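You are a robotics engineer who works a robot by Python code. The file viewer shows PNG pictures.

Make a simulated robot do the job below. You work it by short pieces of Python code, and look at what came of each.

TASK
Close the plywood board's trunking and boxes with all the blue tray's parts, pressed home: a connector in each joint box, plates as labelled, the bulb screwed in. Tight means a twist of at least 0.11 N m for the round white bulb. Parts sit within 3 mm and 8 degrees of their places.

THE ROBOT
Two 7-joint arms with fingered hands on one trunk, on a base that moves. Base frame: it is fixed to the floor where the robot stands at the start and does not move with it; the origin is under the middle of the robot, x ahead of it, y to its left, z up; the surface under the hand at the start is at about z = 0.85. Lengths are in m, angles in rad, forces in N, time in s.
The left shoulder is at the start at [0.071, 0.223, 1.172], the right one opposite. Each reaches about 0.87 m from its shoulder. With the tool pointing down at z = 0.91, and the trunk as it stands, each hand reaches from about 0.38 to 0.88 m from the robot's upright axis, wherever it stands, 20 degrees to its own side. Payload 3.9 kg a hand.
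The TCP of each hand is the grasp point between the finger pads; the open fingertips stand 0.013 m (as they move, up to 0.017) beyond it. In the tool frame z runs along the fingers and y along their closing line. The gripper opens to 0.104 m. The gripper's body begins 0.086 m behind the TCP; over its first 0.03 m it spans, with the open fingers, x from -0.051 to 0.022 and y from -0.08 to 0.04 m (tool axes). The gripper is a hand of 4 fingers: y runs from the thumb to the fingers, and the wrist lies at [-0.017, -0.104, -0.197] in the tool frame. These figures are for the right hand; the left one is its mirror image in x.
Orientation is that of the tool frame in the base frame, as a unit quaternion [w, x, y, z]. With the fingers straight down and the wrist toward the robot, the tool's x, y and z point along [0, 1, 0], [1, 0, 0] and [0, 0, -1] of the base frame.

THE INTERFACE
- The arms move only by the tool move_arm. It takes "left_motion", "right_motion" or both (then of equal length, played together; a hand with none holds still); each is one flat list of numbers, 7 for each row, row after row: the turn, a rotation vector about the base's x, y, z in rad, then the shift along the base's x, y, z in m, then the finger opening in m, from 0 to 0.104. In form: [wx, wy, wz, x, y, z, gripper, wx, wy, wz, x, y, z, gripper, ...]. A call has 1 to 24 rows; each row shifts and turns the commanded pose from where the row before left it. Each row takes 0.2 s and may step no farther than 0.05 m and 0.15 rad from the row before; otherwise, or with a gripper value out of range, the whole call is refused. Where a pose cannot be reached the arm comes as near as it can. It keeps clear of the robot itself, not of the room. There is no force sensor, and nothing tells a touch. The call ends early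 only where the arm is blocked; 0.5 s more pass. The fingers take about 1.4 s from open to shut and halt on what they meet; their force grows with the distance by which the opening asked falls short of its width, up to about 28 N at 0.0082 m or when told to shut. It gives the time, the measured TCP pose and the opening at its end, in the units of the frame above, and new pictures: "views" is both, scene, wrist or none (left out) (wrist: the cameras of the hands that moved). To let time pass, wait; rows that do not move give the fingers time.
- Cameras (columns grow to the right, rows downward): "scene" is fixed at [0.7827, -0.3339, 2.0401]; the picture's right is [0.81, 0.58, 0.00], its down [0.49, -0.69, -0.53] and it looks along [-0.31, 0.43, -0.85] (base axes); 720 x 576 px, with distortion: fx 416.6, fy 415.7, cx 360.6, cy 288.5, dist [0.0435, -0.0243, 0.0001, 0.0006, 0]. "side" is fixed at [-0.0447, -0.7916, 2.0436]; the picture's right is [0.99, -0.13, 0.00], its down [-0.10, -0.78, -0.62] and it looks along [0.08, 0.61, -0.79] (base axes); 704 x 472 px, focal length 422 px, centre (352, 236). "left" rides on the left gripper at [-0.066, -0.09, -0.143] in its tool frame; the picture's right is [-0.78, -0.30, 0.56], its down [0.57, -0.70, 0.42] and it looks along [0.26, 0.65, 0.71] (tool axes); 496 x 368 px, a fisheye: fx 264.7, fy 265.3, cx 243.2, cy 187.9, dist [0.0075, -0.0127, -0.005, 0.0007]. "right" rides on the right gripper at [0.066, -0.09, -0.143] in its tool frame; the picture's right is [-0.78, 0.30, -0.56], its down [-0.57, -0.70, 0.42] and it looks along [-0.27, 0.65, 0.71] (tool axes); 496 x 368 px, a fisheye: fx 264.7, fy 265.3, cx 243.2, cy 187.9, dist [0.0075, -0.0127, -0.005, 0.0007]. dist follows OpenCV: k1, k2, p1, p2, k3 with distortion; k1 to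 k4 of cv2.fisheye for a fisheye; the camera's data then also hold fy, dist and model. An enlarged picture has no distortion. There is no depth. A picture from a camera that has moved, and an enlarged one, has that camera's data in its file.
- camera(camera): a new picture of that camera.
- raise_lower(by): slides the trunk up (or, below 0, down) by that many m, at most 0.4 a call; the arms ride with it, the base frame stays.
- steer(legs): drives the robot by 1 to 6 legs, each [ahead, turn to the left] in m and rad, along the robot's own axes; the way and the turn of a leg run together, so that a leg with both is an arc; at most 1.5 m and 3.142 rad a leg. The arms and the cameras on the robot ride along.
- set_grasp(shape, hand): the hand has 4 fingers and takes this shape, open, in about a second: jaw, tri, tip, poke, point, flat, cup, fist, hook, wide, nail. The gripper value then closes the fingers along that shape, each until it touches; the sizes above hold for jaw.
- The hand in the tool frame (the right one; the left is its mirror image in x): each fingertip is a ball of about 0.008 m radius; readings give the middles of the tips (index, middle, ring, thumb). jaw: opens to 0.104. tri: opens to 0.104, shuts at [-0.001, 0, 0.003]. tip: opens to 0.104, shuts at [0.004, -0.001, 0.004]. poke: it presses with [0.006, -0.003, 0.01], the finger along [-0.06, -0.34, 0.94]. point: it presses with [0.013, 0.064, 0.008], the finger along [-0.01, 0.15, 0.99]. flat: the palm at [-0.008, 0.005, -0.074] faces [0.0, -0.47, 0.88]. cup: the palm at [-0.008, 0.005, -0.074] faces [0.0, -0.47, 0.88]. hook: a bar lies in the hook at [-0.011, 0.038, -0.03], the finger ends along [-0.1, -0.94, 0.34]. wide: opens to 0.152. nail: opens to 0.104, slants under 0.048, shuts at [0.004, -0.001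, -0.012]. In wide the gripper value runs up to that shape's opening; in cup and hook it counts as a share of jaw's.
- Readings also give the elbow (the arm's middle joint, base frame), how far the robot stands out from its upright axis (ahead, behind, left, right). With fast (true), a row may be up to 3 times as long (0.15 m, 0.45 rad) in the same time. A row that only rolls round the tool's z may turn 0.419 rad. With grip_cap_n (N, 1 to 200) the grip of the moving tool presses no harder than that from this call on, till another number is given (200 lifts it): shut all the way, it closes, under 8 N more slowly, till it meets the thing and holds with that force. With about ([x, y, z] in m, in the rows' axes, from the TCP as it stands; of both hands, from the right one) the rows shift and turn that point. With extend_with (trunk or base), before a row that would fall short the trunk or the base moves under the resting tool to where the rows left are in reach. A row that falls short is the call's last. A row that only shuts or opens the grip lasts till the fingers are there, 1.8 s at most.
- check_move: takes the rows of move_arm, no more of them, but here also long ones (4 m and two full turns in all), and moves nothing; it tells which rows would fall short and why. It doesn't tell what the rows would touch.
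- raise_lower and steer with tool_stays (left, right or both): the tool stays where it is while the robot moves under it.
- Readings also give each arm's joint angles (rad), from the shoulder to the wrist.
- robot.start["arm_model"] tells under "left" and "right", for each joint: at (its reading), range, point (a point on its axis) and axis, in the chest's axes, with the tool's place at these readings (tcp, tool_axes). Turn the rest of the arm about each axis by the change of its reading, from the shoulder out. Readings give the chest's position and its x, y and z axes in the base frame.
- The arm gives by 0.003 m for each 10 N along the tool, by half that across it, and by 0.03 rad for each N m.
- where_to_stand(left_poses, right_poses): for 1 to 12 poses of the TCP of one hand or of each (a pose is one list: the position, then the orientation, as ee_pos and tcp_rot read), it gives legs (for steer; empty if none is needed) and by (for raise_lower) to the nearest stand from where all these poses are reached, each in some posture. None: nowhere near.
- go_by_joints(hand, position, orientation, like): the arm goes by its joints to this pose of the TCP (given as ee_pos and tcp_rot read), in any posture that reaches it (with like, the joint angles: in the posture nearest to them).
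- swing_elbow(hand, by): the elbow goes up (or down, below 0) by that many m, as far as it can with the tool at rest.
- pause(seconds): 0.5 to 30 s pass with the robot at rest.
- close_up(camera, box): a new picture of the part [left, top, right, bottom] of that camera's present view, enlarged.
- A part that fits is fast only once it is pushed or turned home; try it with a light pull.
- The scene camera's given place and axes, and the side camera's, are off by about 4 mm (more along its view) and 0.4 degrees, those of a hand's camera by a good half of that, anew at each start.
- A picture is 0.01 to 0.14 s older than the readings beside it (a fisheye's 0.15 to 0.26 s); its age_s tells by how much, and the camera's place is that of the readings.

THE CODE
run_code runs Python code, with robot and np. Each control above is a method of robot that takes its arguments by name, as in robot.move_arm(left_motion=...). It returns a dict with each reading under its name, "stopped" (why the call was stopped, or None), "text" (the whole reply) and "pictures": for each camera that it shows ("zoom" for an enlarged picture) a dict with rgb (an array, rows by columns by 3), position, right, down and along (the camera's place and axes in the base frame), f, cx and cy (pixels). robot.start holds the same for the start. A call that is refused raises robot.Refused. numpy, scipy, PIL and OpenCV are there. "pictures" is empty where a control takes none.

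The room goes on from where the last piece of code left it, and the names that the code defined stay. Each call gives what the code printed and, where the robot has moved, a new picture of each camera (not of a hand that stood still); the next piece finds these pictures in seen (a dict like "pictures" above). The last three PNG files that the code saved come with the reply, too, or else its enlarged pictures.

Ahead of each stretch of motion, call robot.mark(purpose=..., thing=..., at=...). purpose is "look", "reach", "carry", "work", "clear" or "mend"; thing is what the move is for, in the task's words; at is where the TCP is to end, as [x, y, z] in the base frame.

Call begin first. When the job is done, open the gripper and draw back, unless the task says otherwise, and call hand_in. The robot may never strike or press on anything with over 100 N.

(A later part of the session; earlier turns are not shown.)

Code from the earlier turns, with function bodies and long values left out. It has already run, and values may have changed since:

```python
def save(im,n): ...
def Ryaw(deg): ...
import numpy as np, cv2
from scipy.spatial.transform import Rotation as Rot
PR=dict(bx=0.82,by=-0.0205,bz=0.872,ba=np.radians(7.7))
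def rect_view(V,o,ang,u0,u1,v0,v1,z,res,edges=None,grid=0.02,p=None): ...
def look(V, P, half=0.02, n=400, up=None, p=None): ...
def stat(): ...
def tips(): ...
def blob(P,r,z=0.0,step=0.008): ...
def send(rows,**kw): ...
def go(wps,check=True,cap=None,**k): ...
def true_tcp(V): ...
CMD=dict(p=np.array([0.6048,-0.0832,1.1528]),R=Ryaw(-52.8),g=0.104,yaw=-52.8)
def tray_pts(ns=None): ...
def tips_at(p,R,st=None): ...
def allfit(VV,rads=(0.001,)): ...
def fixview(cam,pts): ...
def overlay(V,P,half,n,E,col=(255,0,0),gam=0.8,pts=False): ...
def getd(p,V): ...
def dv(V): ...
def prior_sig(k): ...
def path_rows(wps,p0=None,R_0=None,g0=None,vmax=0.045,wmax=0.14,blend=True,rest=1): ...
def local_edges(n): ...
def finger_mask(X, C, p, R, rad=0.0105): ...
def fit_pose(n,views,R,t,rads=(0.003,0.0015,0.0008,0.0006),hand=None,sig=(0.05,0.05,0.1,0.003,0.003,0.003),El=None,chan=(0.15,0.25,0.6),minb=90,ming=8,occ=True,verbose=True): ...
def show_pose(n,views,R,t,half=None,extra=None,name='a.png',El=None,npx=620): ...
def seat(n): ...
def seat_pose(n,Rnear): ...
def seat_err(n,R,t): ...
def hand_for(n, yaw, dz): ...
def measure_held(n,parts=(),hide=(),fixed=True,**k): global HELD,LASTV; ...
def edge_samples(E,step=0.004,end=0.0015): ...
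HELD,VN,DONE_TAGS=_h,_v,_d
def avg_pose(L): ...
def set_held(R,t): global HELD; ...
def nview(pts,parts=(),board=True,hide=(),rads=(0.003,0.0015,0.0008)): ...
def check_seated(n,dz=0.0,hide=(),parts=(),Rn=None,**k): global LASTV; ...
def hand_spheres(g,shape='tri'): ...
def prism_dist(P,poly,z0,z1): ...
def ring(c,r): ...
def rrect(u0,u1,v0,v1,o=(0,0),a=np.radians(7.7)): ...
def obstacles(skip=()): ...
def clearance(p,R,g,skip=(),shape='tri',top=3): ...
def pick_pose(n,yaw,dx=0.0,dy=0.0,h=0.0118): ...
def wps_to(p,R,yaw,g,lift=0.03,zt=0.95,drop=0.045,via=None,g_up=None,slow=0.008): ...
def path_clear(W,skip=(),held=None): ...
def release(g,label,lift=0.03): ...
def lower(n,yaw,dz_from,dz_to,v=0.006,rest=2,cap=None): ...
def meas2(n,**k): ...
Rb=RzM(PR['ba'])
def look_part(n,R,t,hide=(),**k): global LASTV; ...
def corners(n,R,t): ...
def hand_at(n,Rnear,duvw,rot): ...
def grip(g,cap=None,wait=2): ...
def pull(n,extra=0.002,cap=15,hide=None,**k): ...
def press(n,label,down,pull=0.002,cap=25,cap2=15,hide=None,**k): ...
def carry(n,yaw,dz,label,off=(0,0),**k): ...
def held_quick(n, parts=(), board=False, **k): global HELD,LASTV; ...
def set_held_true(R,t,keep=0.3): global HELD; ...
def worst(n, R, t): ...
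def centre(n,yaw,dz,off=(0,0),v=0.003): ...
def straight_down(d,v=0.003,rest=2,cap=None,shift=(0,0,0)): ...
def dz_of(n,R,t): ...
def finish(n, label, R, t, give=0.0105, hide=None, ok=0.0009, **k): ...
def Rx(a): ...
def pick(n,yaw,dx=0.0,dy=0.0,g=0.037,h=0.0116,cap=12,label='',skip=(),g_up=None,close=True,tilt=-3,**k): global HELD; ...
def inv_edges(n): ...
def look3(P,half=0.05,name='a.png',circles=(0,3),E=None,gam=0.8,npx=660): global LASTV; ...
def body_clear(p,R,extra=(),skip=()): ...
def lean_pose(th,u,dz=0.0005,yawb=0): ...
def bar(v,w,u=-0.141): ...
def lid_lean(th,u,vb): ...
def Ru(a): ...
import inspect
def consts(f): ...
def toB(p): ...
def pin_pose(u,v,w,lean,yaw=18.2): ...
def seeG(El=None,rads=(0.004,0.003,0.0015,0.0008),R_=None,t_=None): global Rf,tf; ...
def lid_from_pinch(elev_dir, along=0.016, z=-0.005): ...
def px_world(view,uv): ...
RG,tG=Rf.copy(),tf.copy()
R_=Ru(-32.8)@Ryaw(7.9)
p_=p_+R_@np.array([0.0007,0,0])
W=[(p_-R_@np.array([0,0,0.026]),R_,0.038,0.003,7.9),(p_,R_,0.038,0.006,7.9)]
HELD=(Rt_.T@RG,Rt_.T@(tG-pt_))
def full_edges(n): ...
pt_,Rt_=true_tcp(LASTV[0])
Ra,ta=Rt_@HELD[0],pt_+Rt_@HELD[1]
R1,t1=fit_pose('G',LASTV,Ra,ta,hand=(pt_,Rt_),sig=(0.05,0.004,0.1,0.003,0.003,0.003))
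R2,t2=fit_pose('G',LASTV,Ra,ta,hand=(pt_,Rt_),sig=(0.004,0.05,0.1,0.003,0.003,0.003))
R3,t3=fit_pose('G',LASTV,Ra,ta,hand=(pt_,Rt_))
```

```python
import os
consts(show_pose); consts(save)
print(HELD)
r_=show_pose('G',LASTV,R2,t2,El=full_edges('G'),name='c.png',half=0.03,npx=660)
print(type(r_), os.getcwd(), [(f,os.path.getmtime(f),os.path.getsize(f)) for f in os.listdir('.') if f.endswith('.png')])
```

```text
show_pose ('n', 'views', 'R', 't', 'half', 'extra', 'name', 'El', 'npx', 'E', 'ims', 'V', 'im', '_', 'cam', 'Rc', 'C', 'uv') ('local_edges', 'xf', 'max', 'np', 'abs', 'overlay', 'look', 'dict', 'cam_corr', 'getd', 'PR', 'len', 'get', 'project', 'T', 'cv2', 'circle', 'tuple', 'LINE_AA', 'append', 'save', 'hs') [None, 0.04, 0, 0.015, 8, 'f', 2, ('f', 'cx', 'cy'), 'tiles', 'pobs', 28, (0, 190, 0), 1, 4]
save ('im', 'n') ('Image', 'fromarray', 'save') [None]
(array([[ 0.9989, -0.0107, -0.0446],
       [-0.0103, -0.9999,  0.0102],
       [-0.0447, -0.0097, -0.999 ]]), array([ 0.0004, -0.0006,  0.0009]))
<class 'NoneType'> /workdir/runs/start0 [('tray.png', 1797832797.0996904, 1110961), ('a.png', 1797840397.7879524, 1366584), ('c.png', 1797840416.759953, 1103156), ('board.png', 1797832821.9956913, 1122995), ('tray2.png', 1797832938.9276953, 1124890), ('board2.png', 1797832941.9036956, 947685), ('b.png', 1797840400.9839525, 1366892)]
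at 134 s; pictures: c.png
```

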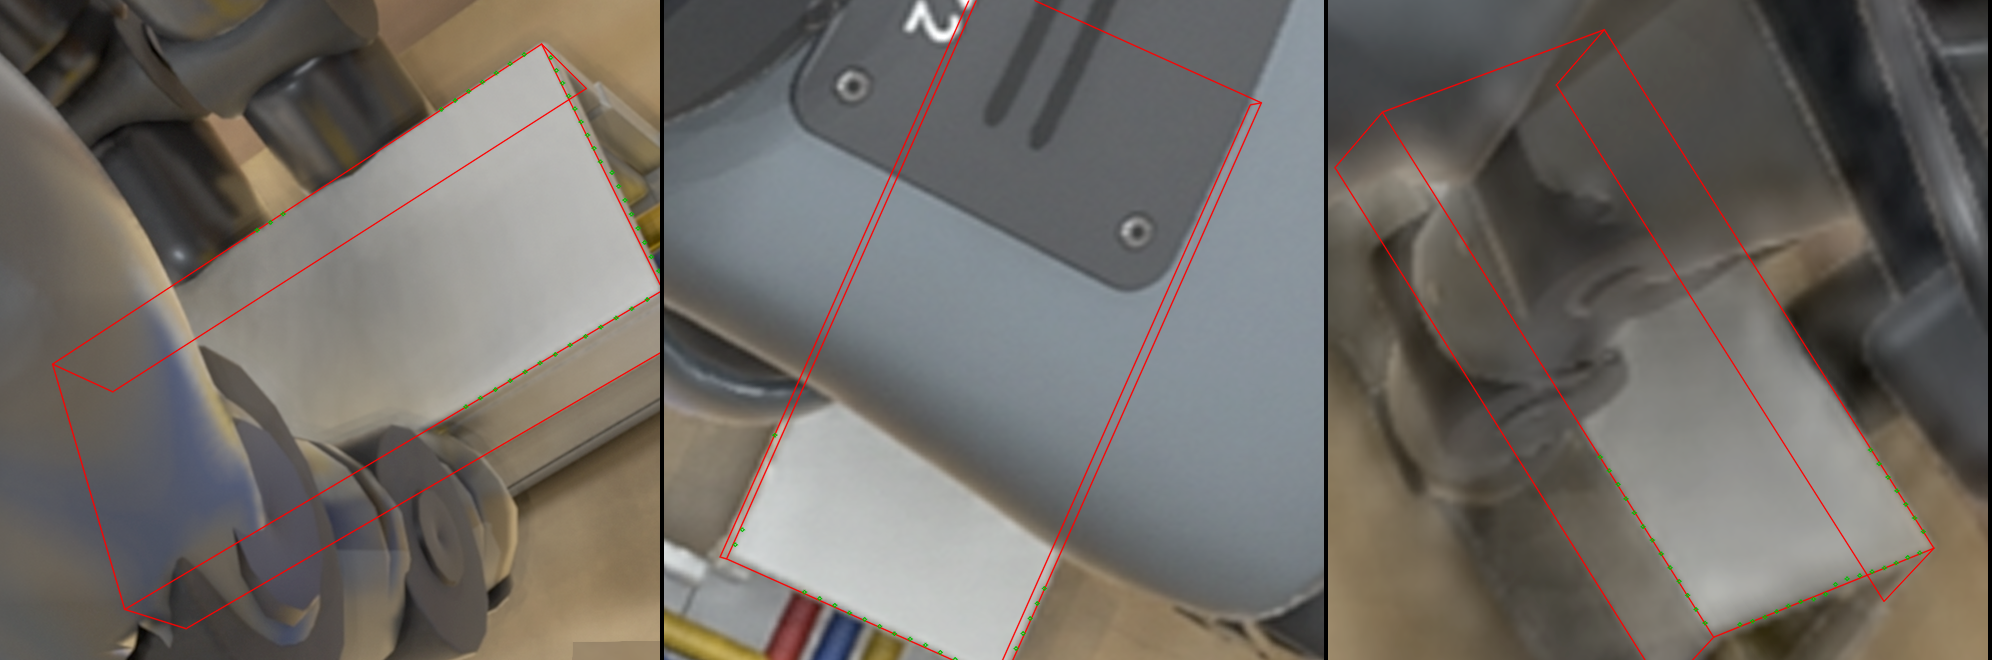

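```python
set_held_true(R2,t2)
robot.mark(purpose='carry',thing='trunking lid G',at=[float(x) for x in hand_for('G',7.7,0.002)[0]])
centre('G',7.7,0.012)
H0=HELD
out=measure_held('G',sig=(0.02,0.02,0.1,0.003,0.003,0.003)); print(len(out))
R,t=out[:2]; seat_err('G',R,t); print(worst('G',R,t))
```

```text
t 134.6 tcp [ 857.1 -229.8  890.6] yaw 7.49 tilt [-2.69 -1.15] gap 22.8 q [ 0.55  0.52 -0.05  1.   -0.03 -1.19  1.09] elbow [ 0.47 -0.01  1.08] chest z 1.271
   read-cmd [-0.8  2.3 -1.1] dyaw 0.10
L54 201 med 0.053 d [-0.63 -3.65 -2.36 -0.82  0.96  0.25]
L54 seen-cmd [-0.41  1.19 -0.19] rot [ 1.4 -1.9  3.7]
 fit G [('left', [0, 14, 17, 9], 0.07), ('scene', [0, 12, 15, 7], 0.17), ('side', [0, 17, 17, 7], 0.08)] moved deg [0.72 0.32 0.89] mm [-0.4  -0.8   0.69] sd [0.58 0.38 0.37] [0.17 0.08 0.27]
  in hand [ 0.54 -1.72 -0.37] tilt deg [-3.39  0.79]
2
  G off seat (u,v,w) mm [-0.75  0.49 12.49] rot (u,v,w) deg [0.82 0.1  1.1 ]
  bottom corner errors u -1.33..-0.21 v 0.36..0.91 w 12.1..12.9
1.3275703132686438
at 135 s; pictures: scene, left, side, a.png
```

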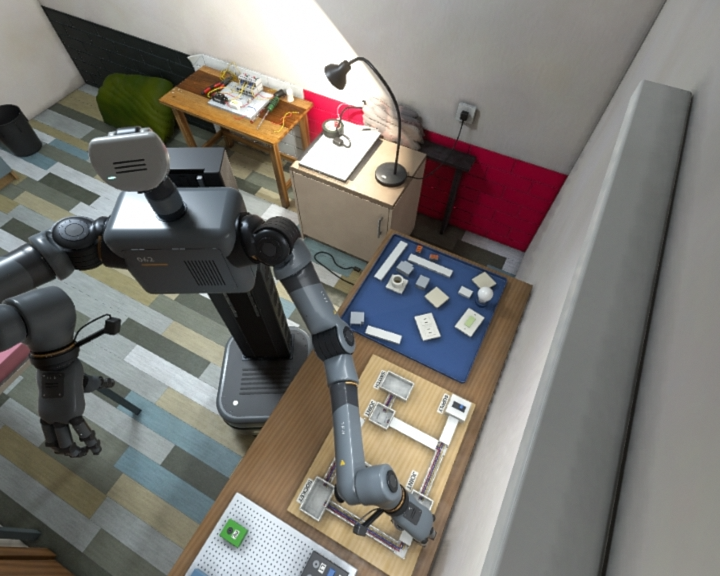

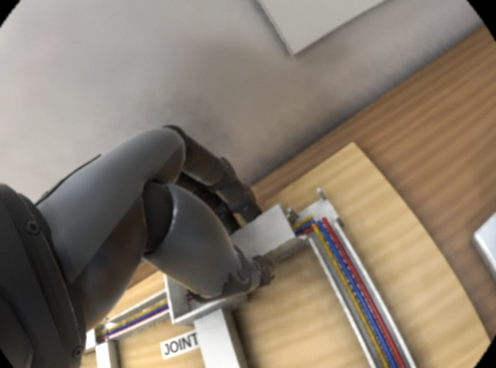

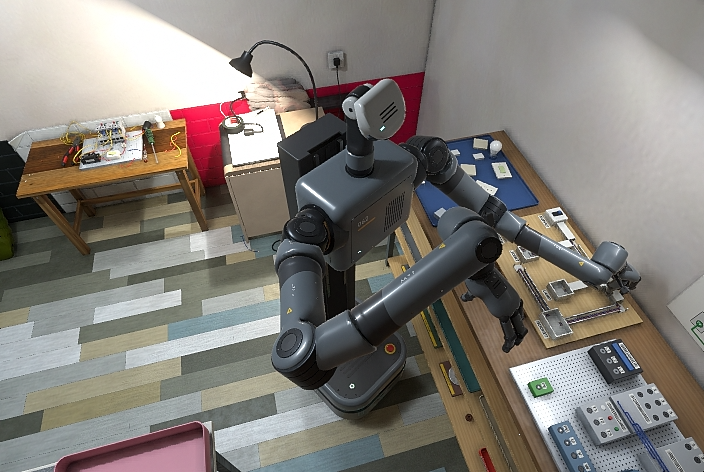

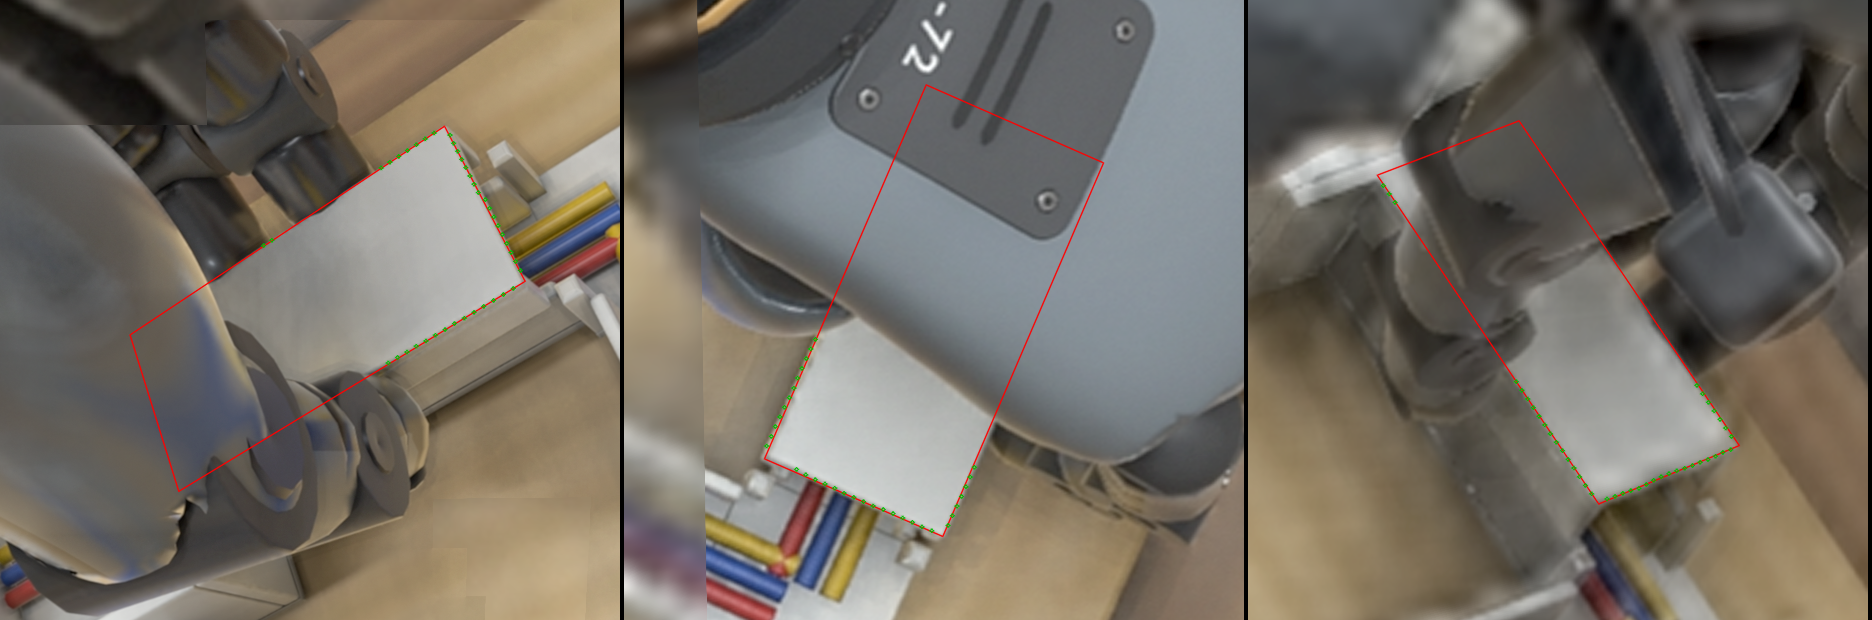

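```python
def corrected(n,R,t,dz=None,fr=(0.7,0.5,0.8),ft=1.0,off=(0,0)):
    """hand command that brings the measured part pose (R,t) over its seat"""
    Rs,ts=seat_pose(n,R)
    e=Rb.T@Rot.from_matrix(R@Rs.T).as_rotvec()
    dR=Rot.from_rotvec(-Rb@(e*np.array(fr))).as_matrix()
    d=Rb.T@(t-ts); 
    sh=np.array([-d[0]*ft+off[0],-d[1]*ft+off[1],0 if dz is None else dz-d[2]])
    return t+Rb@sh+dR@(CMD['p']-t), dR@CMD['R']
def down_to(n,R,t,dz_mid,dz_end,v=0.003,**k):
    p1,R1=corrected(n,R,t,dz_mid,**k); p2=p1+np.array([0,0,dz_end-dz_mid])
    go([(p1,R1,CMD['g'],v,CMD['yaw']),(p2,R1,CMD['g'],v,CMD['yaw'])],rest=2,blend=False)
down_to('G',R,t,0.0115,0.0028)
out=measure_held('G',sig=(0.02,0.02,0.1,0.003,0.003,0.003))
R,t=out[:2]; seat_err('G',R,t); print(worst('G',R,t))
```

```text
t 135.9 tcp [ 859.1 -230.   882.4] yaw 6.60 tilt [-2.92 -1.39] gap 22.8 q [ 0.54  0.52 -0.05  0.98 -0.03 -1.15  1.09] elbow [ 0.47 -0.01  1.08] chest z 1.271
   read-cmd [0.4 2.5 0.4] dyaw 0.09
L55 188 med 0.044 d [ 1.49 -2.41 -1.02 -1.45  1.08  0.07]
L55 seen-cmd [-0.48  1.73  0.19] rot [ 0.9 -2.7  1.1]
 fit G [('left', [0, 14, 17, 9], 0.02), ('scene', [0, 13, 17, 7], 0.14), ('side', [0, 14, 17, 8], 0.03)] moved deg [0.45 0.26 0.08] mm [ 0.51 -1.36 -0.17] sd [0.69 0.38 0.39] [0.17 0.08 0.3 ]
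  in hand [ 0.9  -1.65 -0.41] tilt deg [-3.89  0.84]
  G off seat (u,v,w) mm [0.08 0.36 2.82] rot (u,v,w) deg [0.76 0.09 0.36]
  bottom corner errors u -0.12..0.25 v 0.40..0.58 w 2.4..3.2
0.581870046078883
at 136 s; pictures: scene, left, side, a.png
```

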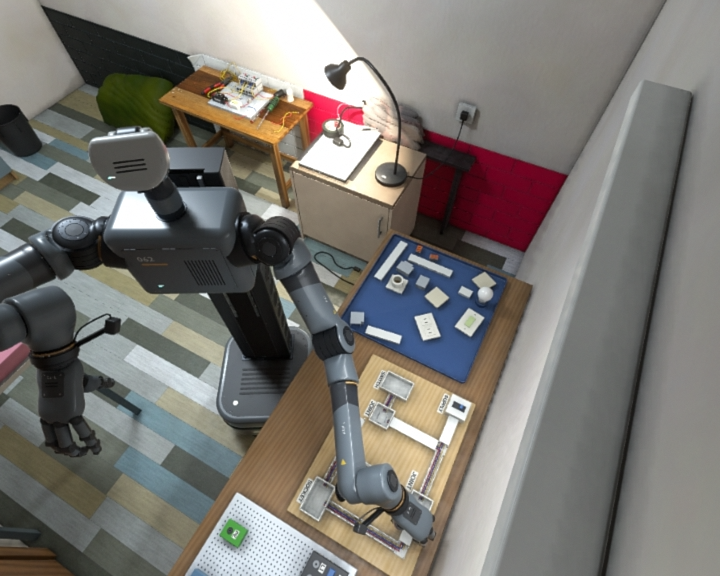

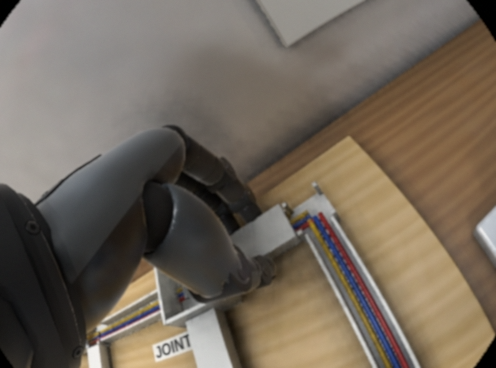

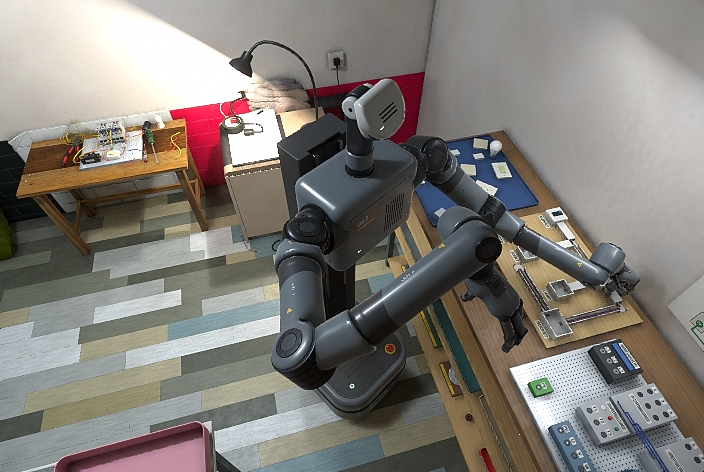

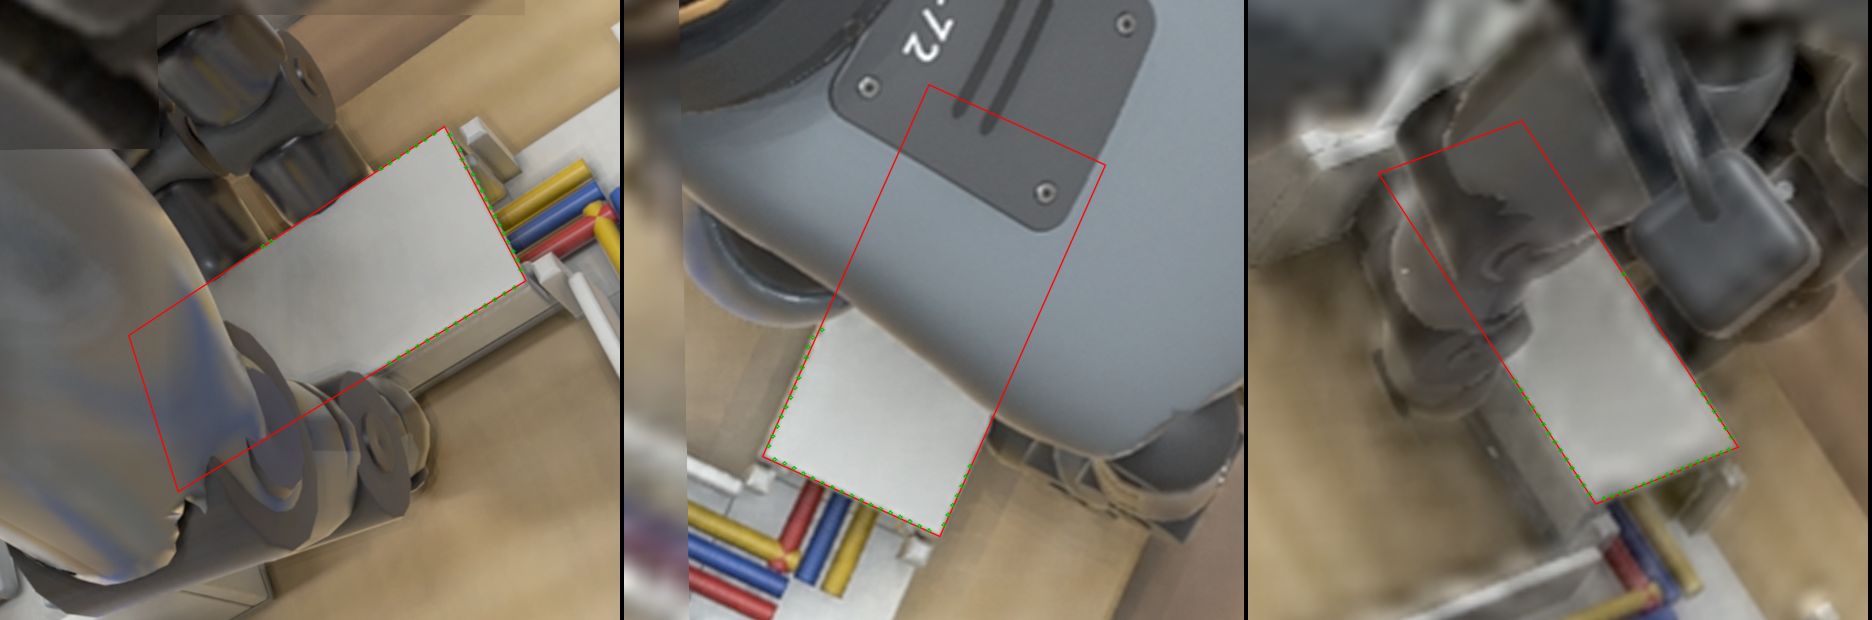

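```python
out=finish('G','trunking lid G',R,t,sig=(0.02,0.02,0.1,0.003,0.003,0.003)); tips()
```

```text
t 137.4 tcp [ 857.8 -231.5  878. ] yaw 6.52 tilt [-3.24 -1.56] gap 21.0 q [ 0.55  0.52 -0.05  0.96 -0.04 -1.13  1.1 ] elbow [ 0.47 -0.01  1.08] chest z 1.271
   give 7.8 mm
L56 165 med 0.108 d [-2.46 -7.79 -2.08 -4.73 -2.17 -5.29]
L56 seen-cmd [-0.73  1.35  7.25] rot [ 5.1 -2.2  6.4]
 fit G [('left', [0, 12, 17, 10], 0.11), ('scene', [0, 11, 17, 8], 0.08), ('side', [0, 12, 17, 8], 0.23)] moved deg [ 0.01  0.85 -0.15] mm [-0.11  0.15  0.16] sd [0.72 0.43 0.37] [0.17 0.08 0.32]
  G off seat (u,v,w) mm [-0.09  0.17  0.16] rot (u,v,w) deg [ 0.12  0.84 -0.15]
t 138.3 tcp [ 857.9 -231.   880.3] yaw 6.59 tilt [-3.02 -1.15] gap 20.9 q [ 0.55  0.52 -0.05  0.97 -0.03 -1.15  1.09] elbow [ 0.47 -0.01  1.08] chest z 1.271
L57 171 med 0.029 d [-0.53 -2.25 -2.17 -0.75  1.07 -0.59]
L57 seen-cmd [-1.02  0.94  0.31] rot [ 0.4 -1.3  2.9]
 fit G [('left', [0, 12, 15, 8], 0.03), ('scene', [0, 10, 17, 7], 0.09), ('side', [0, 16, 17, 7], 0.05)] moved deg [ 0.42  0.16 -0.34] mm [-0.02  0.11  0.73] sd [0.59 0.4  0.37] [0.17 0.07 0.27]
  G off seat (u,v,w) mm [-0.    0.11  0.73] rot (u,v,w) deg [ 0.44  0.1  -0.34]
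tips [[-8.6, 16.8, 4.2], [11.1, 19.2, 3.2], [30.6, -4.5, -64.8], [-0.6, -19.6, 3.3]]
at 138 s; pictures: scene, side, a.png
```

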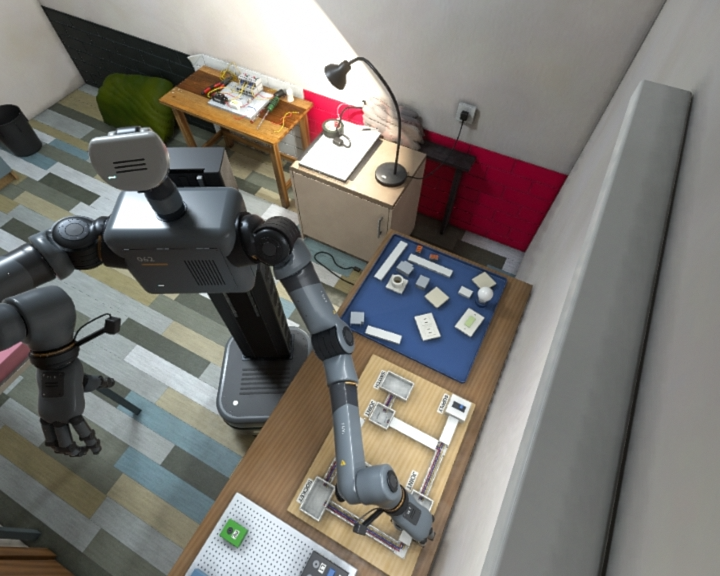

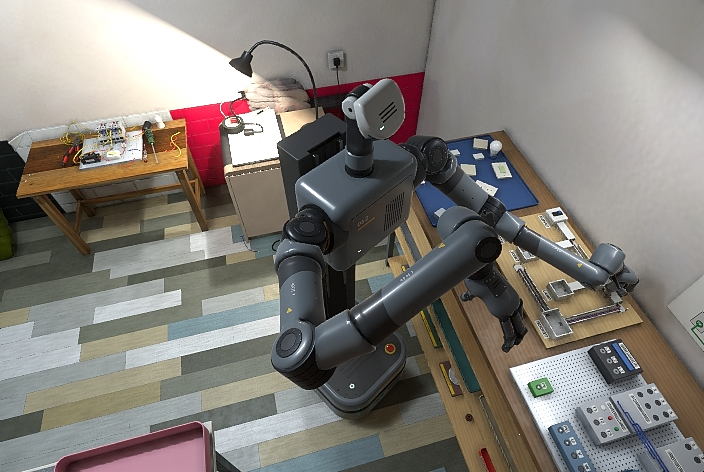

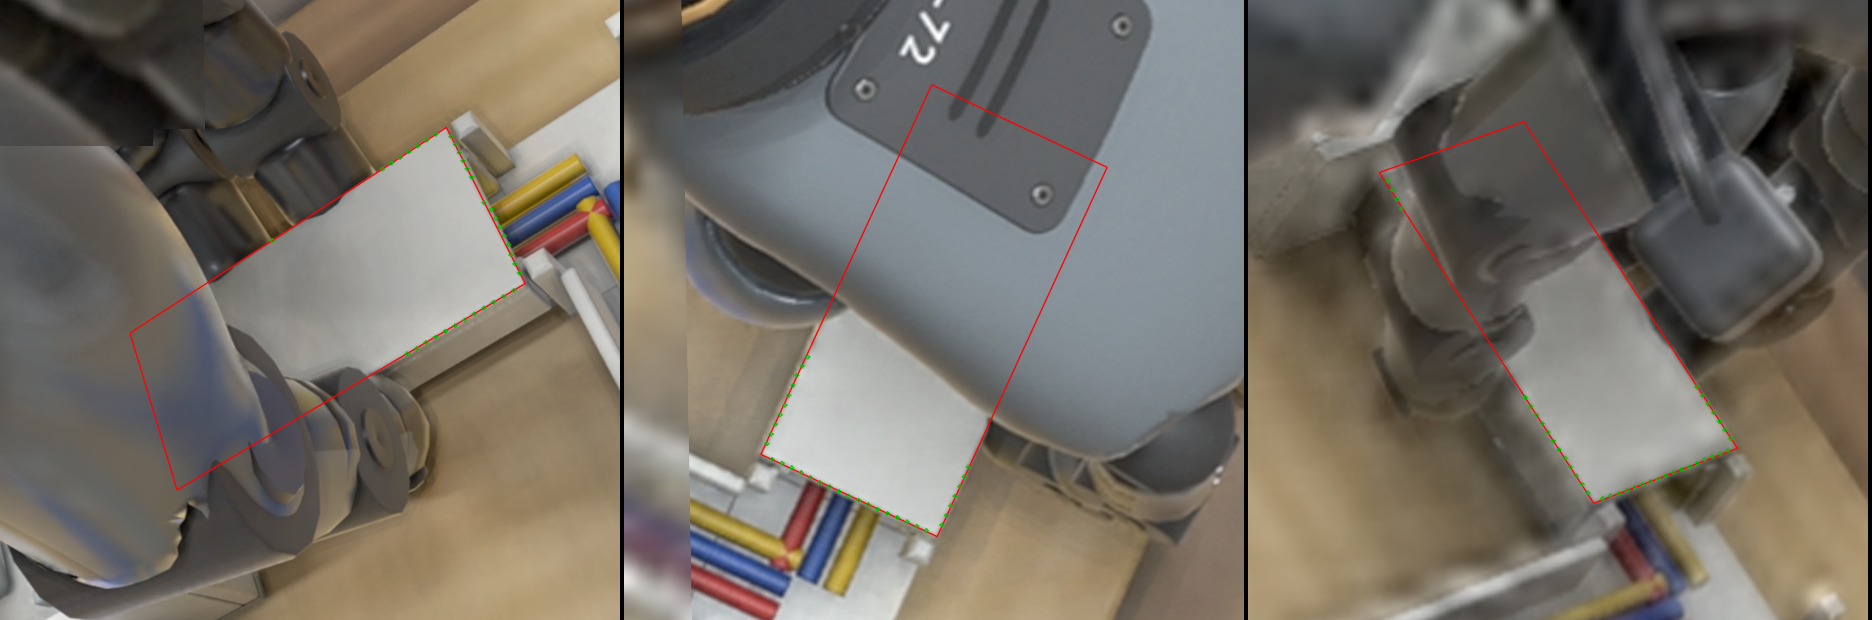

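```python
straight_down(-0.0025,rest=2)
R,t=check_seated('G',sig=(0.02,0.02,0.1,0.003,0.003,0.003))[:2]
```

```text
Traceback (most recent call last):
  File "code96", line 1, in <module>
    straight_down(-0.0025,rest=2)
    ~~~~~~~~~~~~~^^^^^^^^^^^^^^^^
  File "code58", line 16, in straight_down
    rows=[[0,0,0,0,0,-d/n,CMD['g']] for _ in range(n)]; rows[0][3:6]=list(np.array(rows[0][3:6])+s)
                                                                                   ~~~~^^^
IndexError: list index out of range
at 138 s; pictures: none, as the robot has not moved
```

```python
send([[0,0,0,0,0,0.0025,0.0],[0]*7,[0]*7]); stat()
R,t=check_seated('G',sig=(0.02,0.02,0.1,0.003,0.003,0.003))[:2]
```

```text
t 139.0 tcp [ 858.2 -231.   880.6] yaw 6.59 tilt [-2.94 -1.06] gap 20.9 q [ 0.55  0.52 -0.05  0.97 -0.03 -1.15  1.09] elbow [ 0.47 -0.01  1.07] chest z 1.271
L58 176 med 0.034 d [-0.97 -1.91 -1.39  0.22  1.98  0.68]
L58 seen-cmd [-1.11  0.93 -1.52] rot [ 0.8 -0.5  2.4]
 fit G [('left', [0, 13, 14, 8], 0.03), ('scene', [0, 11, 17, 7], 0.1), ('side', [0, 14, 17, 7], 0.06)] moved deg [ 0.33  0.1  -0.38] mm [0.02 0.1  0.67] sd [0.68 0.4  0.37] [0.17 0.07 0.3 ]
  G off seat (u,v,w) mm [0.03 0.1  0.67] rot (u,v,w) deg [ 0.34  0.05 -0.38]
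at 139 s; pictures: scene, side, a.png
```

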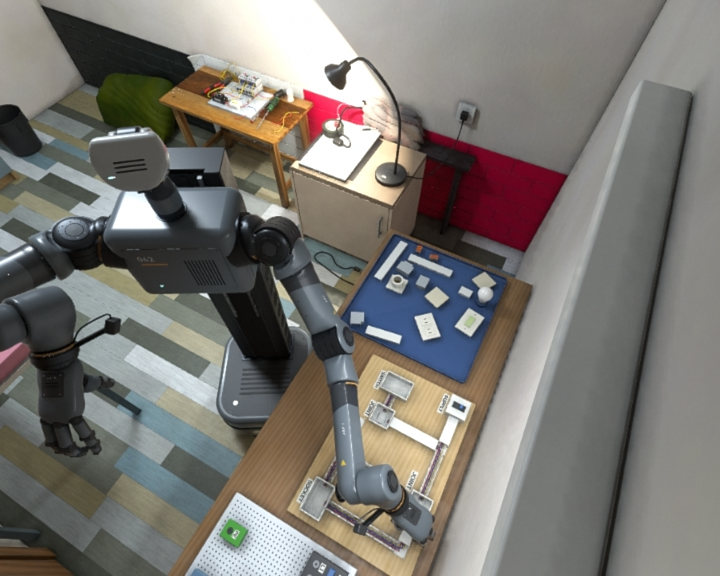

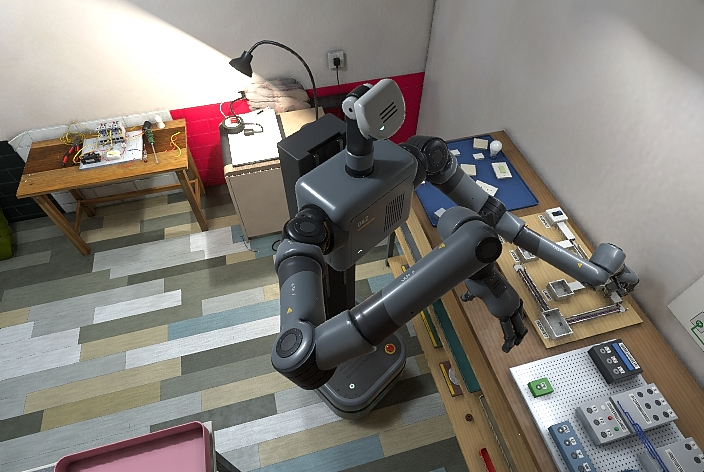

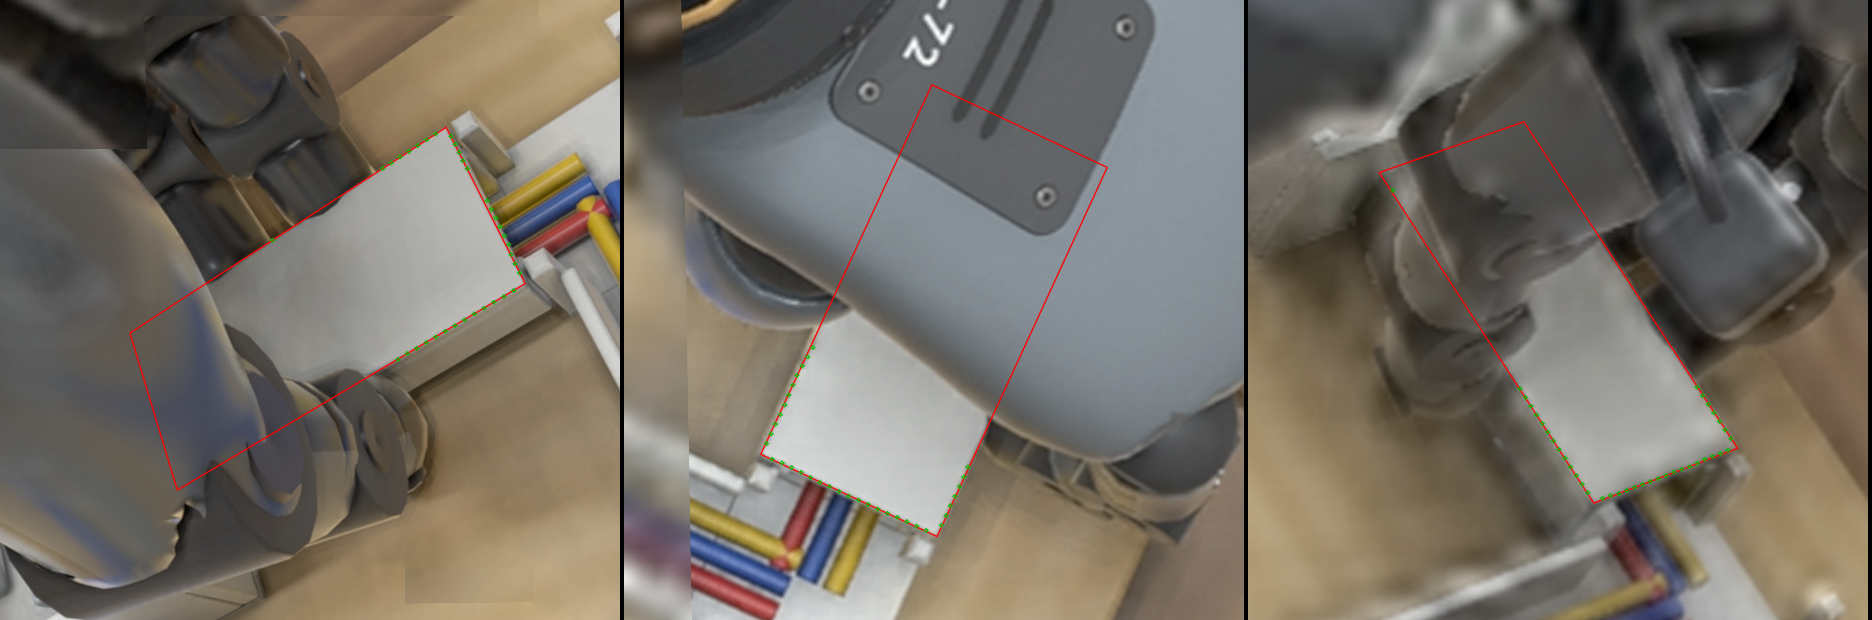

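```python
DONE_TAGS.append('G')
print({k:round(v*1000,2) for k,v in PR.items() if k.startswith('t') and isinstance(v,float)})
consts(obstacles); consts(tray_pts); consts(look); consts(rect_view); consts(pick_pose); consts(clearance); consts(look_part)
print([ (o[0],np.round(o[1]*1000).tolist(),o[2],o[3]) for o in obstacles() if 'rim' in o[0] or 'tray' in o[0]])
P=np.array([PR['D.x'],PR['D.y'],PR['tz']])
Vs=fixview('scene',blob(P,0.08))
im,_=look(Vs,P,0.075,npx=900) if False else (None,None)
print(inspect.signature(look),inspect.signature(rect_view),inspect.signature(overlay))
```

```text
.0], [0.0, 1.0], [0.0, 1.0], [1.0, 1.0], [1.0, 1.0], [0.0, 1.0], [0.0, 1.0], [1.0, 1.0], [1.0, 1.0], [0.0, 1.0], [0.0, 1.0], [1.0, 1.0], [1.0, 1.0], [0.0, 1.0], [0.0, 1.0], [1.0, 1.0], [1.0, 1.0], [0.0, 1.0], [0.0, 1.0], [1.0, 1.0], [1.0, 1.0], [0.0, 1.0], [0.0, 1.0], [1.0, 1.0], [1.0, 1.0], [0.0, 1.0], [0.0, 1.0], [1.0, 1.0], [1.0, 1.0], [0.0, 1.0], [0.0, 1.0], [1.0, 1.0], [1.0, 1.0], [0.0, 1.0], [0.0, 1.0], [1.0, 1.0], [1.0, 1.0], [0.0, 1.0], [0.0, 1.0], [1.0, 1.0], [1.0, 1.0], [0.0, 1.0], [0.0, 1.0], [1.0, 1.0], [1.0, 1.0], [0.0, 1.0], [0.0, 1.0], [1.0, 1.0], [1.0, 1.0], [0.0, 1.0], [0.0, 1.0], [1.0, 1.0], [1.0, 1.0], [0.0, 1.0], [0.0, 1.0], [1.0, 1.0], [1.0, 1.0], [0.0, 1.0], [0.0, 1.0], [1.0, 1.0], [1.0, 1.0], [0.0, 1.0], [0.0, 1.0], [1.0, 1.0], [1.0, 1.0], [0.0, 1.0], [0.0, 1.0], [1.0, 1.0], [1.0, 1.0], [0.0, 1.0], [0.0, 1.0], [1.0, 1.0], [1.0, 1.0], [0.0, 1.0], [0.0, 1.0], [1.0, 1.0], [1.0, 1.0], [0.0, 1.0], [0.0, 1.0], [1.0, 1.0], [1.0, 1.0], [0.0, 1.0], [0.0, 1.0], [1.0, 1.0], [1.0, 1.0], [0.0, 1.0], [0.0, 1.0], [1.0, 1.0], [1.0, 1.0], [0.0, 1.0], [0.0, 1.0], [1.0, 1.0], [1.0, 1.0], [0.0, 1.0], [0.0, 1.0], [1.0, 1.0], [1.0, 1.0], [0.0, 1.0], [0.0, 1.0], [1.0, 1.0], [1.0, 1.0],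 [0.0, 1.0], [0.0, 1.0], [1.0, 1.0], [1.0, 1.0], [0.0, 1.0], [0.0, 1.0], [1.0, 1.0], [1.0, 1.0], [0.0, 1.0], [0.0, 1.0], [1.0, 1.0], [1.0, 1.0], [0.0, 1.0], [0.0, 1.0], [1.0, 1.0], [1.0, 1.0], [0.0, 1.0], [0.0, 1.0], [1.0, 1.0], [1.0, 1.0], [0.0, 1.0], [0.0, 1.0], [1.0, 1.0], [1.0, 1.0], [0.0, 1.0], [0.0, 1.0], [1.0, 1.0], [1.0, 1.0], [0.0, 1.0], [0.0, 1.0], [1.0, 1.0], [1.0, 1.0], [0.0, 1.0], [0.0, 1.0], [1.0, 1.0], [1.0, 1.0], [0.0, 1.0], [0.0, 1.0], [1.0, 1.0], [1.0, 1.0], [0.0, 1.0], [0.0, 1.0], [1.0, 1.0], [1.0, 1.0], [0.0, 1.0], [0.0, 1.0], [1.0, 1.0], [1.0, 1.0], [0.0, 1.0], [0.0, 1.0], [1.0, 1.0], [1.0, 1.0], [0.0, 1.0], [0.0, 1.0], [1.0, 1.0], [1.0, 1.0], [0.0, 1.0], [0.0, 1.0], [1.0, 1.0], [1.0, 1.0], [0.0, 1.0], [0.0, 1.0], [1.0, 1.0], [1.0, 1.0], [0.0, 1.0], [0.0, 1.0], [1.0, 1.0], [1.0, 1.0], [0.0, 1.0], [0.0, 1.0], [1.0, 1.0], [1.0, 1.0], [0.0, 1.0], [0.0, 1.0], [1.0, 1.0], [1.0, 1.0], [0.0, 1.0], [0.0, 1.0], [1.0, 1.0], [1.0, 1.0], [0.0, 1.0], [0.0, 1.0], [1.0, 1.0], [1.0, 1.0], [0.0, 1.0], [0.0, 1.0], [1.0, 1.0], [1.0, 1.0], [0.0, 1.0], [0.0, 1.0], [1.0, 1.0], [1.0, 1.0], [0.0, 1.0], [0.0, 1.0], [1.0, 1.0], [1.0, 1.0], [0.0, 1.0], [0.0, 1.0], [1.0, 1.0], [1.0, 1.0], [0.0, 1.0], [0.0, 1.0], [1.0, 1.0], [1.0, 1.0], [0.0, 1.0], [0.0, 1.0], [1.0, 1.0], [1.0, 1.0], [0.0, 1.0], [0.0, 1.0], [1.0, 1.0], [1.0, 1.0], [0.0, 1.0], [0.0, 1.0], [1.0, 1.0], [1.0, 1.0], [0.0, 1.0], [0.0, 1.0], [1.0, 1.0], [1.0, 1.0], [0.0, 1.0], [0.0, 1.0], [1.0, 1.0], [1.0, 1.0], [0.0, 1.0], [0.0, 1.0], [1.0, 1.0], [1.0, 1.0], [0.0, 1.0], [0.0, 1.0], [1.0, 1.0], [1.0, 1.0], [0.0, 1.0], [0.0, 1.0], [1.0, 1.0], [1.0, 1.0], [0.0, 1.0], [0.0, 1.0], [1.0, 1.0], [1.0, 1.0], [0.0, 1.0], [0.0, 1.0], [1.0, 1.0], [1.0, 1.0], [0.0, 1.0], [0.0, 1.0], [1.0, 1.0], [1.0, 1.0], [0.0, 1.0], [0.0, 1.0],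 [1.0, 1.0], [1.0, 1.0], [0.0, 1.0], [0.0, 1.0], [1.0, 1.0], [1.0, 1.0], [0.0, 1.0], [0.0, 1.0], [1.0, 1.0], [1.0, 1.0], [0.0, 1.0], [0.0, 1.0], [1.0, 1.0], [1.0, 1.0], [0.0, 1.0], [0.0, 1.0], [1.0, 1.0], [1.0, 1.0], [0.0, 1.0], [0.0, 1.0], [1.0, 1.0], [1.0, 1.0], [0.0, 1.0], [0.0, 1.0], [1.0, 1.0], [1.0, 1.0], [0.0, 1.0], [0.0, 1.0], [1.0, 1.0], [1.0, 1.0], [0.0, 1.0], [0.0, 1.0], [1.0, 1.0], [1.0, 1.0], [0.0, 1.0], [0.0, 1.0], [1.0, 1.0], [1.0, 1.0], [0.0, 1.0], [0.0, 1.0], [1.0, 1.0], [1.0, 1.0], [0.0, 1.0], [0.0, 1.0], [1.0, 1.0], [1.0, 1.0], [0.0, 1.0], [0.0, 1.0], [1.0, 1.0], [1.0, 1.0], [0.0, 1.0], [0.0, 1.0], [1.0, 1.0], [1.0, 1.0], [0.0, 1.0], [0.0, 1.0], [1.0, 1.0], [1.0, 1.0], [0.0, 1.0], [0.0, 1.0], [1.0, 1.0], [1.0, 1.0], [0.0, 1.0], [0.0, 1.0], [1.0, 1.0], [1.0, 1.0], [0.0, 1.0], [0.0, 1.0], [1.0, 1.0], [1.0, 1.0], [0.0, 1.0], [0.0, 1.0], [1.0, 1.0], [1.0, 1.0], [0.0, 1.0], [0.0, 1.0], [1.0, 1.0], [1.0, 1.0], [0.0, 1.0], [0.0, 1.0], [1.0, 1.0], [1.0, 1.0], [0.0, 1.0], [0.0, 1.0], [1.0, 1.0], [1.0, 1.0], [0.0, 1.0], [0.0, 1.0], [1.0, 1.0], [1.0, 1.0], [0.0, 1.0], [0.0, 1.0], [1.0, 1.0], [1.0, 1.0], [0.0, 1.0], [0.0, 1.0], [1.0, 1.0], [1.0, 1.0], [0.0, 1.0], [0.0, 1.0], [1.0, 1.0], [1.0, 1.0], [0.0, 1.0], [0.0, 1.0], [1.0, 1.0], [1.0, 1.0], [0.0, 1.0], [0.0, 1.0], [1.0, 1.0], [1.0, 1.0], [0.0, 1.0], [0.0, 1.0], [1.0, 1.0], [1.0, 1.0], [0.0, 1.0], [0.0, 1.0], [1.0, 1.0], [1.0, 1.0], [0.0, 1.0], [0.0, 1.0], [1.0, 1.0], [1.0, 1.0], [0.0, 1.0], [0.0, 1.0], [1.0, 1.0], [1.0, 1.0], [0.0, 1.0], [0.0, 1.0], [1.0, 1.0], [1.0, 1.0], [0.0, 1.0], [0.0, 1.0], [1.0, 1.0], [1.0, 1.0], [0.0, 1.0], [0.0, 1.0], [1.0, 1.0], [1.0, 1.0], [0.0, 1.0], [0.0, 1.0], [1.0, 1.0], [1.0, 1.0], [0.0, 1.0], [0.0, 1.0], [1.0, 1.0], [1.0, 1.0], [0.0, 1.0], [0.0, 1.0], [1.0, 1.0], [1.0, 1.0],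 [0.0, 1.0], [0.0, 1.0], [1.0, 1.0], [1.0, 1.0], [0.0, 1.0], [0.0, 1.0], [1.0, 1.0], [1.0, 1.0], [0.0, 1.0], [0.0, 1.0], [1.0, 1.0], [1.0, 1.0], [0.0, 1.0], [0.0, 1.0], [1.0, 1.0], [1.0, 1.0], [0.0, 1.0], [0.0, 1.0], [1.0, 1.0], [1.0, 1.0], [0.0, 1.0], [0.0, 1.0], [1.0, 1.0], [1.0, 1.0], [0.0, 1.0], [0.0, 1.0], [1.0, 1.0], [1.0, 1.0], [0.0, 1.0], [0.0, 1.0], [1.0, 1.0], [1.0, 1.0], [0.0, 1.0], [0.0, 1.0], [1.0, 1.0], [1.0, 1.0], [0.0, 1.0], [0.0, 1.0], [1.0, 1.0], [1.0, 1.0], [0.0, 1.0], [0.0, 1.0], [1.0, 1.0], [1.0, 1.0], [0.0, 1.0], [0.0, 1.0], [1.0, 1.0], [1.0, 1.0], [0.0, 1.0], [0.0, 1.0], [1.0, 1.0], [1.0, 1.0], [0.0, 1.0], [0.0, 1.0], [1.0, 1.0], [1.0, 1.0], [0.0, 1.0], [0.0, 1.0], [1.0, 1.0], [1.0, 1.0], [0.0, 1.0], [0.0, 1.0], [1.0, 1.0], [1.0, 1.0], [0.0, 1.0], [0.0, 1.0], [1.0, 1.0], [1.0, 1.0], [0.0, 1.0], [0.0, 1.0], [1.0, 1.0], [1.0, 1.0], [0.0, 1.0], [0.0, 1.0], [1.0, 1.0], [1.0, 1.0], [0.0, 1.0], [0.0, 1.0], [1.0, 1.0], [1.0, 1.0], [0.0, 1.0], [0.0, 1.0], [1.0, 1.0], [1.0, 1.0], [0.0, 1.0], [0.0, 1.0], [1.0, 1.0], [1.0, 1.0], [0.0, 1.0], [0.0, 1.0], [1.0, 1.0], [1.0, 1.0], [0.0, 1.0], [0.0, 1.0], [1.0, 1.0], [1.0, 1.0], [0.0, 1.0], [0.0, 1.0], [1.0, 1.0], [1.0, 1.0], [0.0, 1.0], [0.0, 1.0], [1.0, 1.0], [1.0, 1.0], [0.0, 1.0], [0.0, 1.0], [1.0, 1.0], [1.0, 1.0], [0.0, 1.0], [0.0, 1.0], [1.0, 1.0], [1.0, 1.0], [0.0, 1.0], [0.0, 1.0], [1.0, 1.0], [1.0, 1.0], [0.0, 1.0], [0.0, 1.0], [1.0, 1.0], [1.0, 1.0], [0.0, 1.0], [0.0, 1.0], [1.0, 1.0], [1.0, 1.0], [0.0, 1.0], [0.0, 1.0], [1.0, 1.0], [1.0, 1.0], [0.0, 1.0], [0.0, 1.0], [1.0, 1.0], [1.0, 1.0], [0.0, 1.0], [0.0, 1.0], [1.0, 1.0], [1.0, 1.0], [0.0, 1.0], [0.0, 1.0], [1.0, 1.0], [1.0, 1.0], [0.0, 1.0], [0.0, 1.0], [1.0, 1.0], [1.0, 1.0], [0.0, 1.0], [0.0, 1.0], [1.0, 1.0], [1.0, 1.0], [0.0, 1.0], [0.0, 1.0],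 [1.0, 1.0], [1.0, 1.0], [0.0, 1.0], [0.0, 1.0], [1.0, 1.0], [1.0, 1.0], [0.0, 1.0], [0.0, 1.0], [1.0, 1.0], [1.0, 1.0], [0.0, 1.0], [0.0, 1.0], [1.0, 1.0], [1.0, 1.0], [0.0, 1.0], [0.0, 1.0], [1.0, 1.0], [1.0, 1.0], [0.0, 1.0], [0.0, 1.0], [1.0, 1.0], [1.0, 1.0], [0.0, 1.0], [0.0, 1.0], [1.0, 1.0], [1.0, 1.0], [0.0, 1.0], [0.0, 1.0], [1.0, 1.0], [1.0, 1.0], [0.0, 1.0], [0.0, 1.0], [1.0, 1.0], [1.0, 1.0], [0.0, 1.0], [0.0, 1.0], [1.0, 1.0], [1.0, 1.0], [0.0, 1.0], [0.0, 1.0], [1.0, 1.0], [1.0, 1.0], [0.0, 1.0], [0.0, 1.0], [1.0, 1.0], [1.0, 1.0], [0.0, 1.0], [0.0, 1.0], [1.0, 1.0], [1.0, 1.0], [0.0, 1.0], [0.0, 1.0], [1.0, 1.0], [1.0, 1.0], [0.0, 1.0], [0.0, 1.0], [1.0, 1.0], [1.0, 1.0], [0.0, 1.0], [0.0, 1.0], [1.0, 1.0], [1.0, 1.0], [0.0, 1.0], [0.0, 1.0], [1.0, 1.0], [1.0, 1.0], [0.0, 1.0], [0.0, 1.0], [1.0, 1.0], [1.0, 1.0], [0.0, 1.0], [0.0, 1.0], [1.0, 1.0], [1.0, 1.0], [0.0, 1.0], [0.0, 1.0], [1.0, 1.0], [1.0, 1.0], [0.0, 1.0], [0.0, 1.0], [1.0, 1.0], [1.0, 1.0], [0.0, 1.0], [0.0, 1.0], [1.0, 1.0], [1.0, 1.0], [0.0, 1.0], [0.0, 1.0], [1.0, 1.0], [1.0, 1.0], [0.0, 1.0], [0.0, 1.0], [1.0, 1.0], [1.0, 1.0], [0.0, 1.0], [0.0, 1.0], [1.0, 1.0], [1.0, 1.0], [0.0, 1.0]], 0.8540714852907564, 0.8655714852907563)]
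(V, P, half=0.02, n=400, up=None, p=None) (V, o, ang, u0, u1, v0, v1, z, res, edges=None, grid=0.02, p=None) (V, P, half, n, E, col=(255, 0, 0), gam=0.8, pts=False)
at 139 s; pictures: 1845_zoom.png
```

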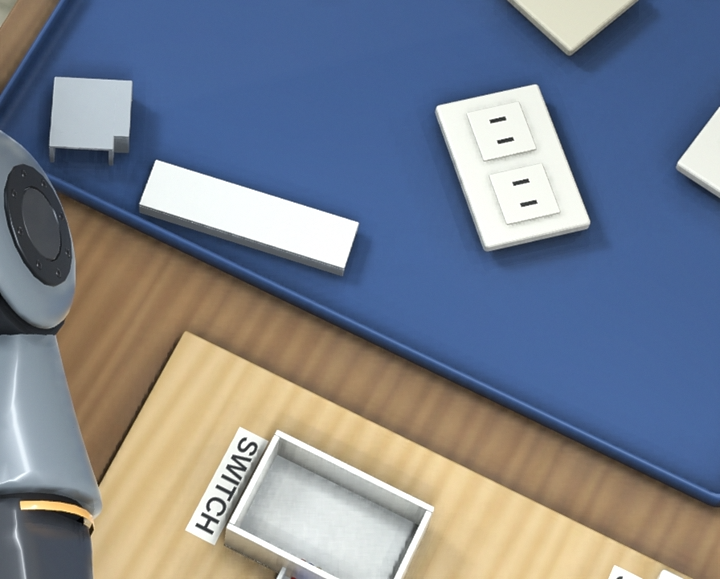

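```python
aD=PR['D.a']; print(aD)
aD=np.radians(16.5) if abs(aD)>7 else aD
eD=np.array([np.cos(aD),np.sin(aD),0]); nD=np.array([-np.sin(aD),np.cos(aD),0]); cD=np.array([PR['D.x'],PR['D.y'],PR['tz']])
yD=np.degrees(aD)+90
def dpose(dx,dn,h): return cD+eD*dx/1000+nD*dn/1000+np.array([0,0,h/1000])
for s in [(5,7.5,30),(5,7.5,20),(5,7.5,18.7),(5,16,18.7),(5,17,18.7),(5,13,12.4),(5,14,12.4),(5,16,12.4)]:
    print(s,clearance(dpose(*s),Ryaw(yD),0.038,skip=('D',)))
print(np.round(np.array(hand_spheres(0.038))*1000).astype(int).tolist() if True else '')
```

```text
0.2883358034735282
(5, 7.5, 30) [(9.0, 'rim'), (60.8, 'elbowP'), (73.9, 'soP')]
(5, 7.5, 20) [(0.7, 'rim'), (54.8, 'elbowP'), (71.5, 'soP')]
(5, 7.5, 18.7) [(-0.1, 'rim'), (53.9, 'elbowP'), (71.3, 'soP')]
(5, 16, 18.7) [(7.6, 'rim'), (55.5, 'elbowP'), (66.7, 'soP')]
(5, 17, 18.7) [(8.6, 'rim'), (55.7, 'elbowP'), (66.2, 'soP')]
(5, 13, 12.4) [(2.0, 'rim'), (50.7, 'elbowP'), (67.3, 'soP')]
(5, 14, 12.4) [(2.9, 'rim'), (50.9, 'elbowP'), (66.8, 'soP')]
(5, 16, 12.4) [(4.7, 'rim'), (51.4, 'elbowP'), (65.7, 'soP')]
[[-9, 27, 4, 8], [-9, 29, 0, 8], [-9, 32, -4, 8], [-9, 35, -7, 9], [-9, 35, -7, 9], [-9, 37, -15, 9], [-9, 39, -24, 10], [-9, 40, -32, 10], [-9, 40, -32, 10], [-9, 36, -43, 10], [-9, 32, -54, 11], [-9, 28, -65, 11], [11, 27, 4, 8], [11, 29, 0, 8], [11, 32, -4, 8], [11, 35, -7, 9], [11, 35, -7, 9], [11, 37, -15, 9], [11, 39, -24, 10], [11, 40, -32, 10], [11, 40, -32, 10], [11, 36, -43, 10], [11, 32, -54, 11], [11, 28, -65, 11], [0, -28, 3, 8], [0, -30, -4, 9], [0, -32, -11, 10], [0, -35, -17, 10], [0, -35, -17, 10], [0, -38, -29, 12], [0, -41, -41, 14], [0, -44, -53, 16], [30, -6, -55, 9], [31, 3, -52, 9], [32, 11, -48, 10], [33, 20, -45, 10]]
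at 139 s; pictures: none, as the robot has not moved
```

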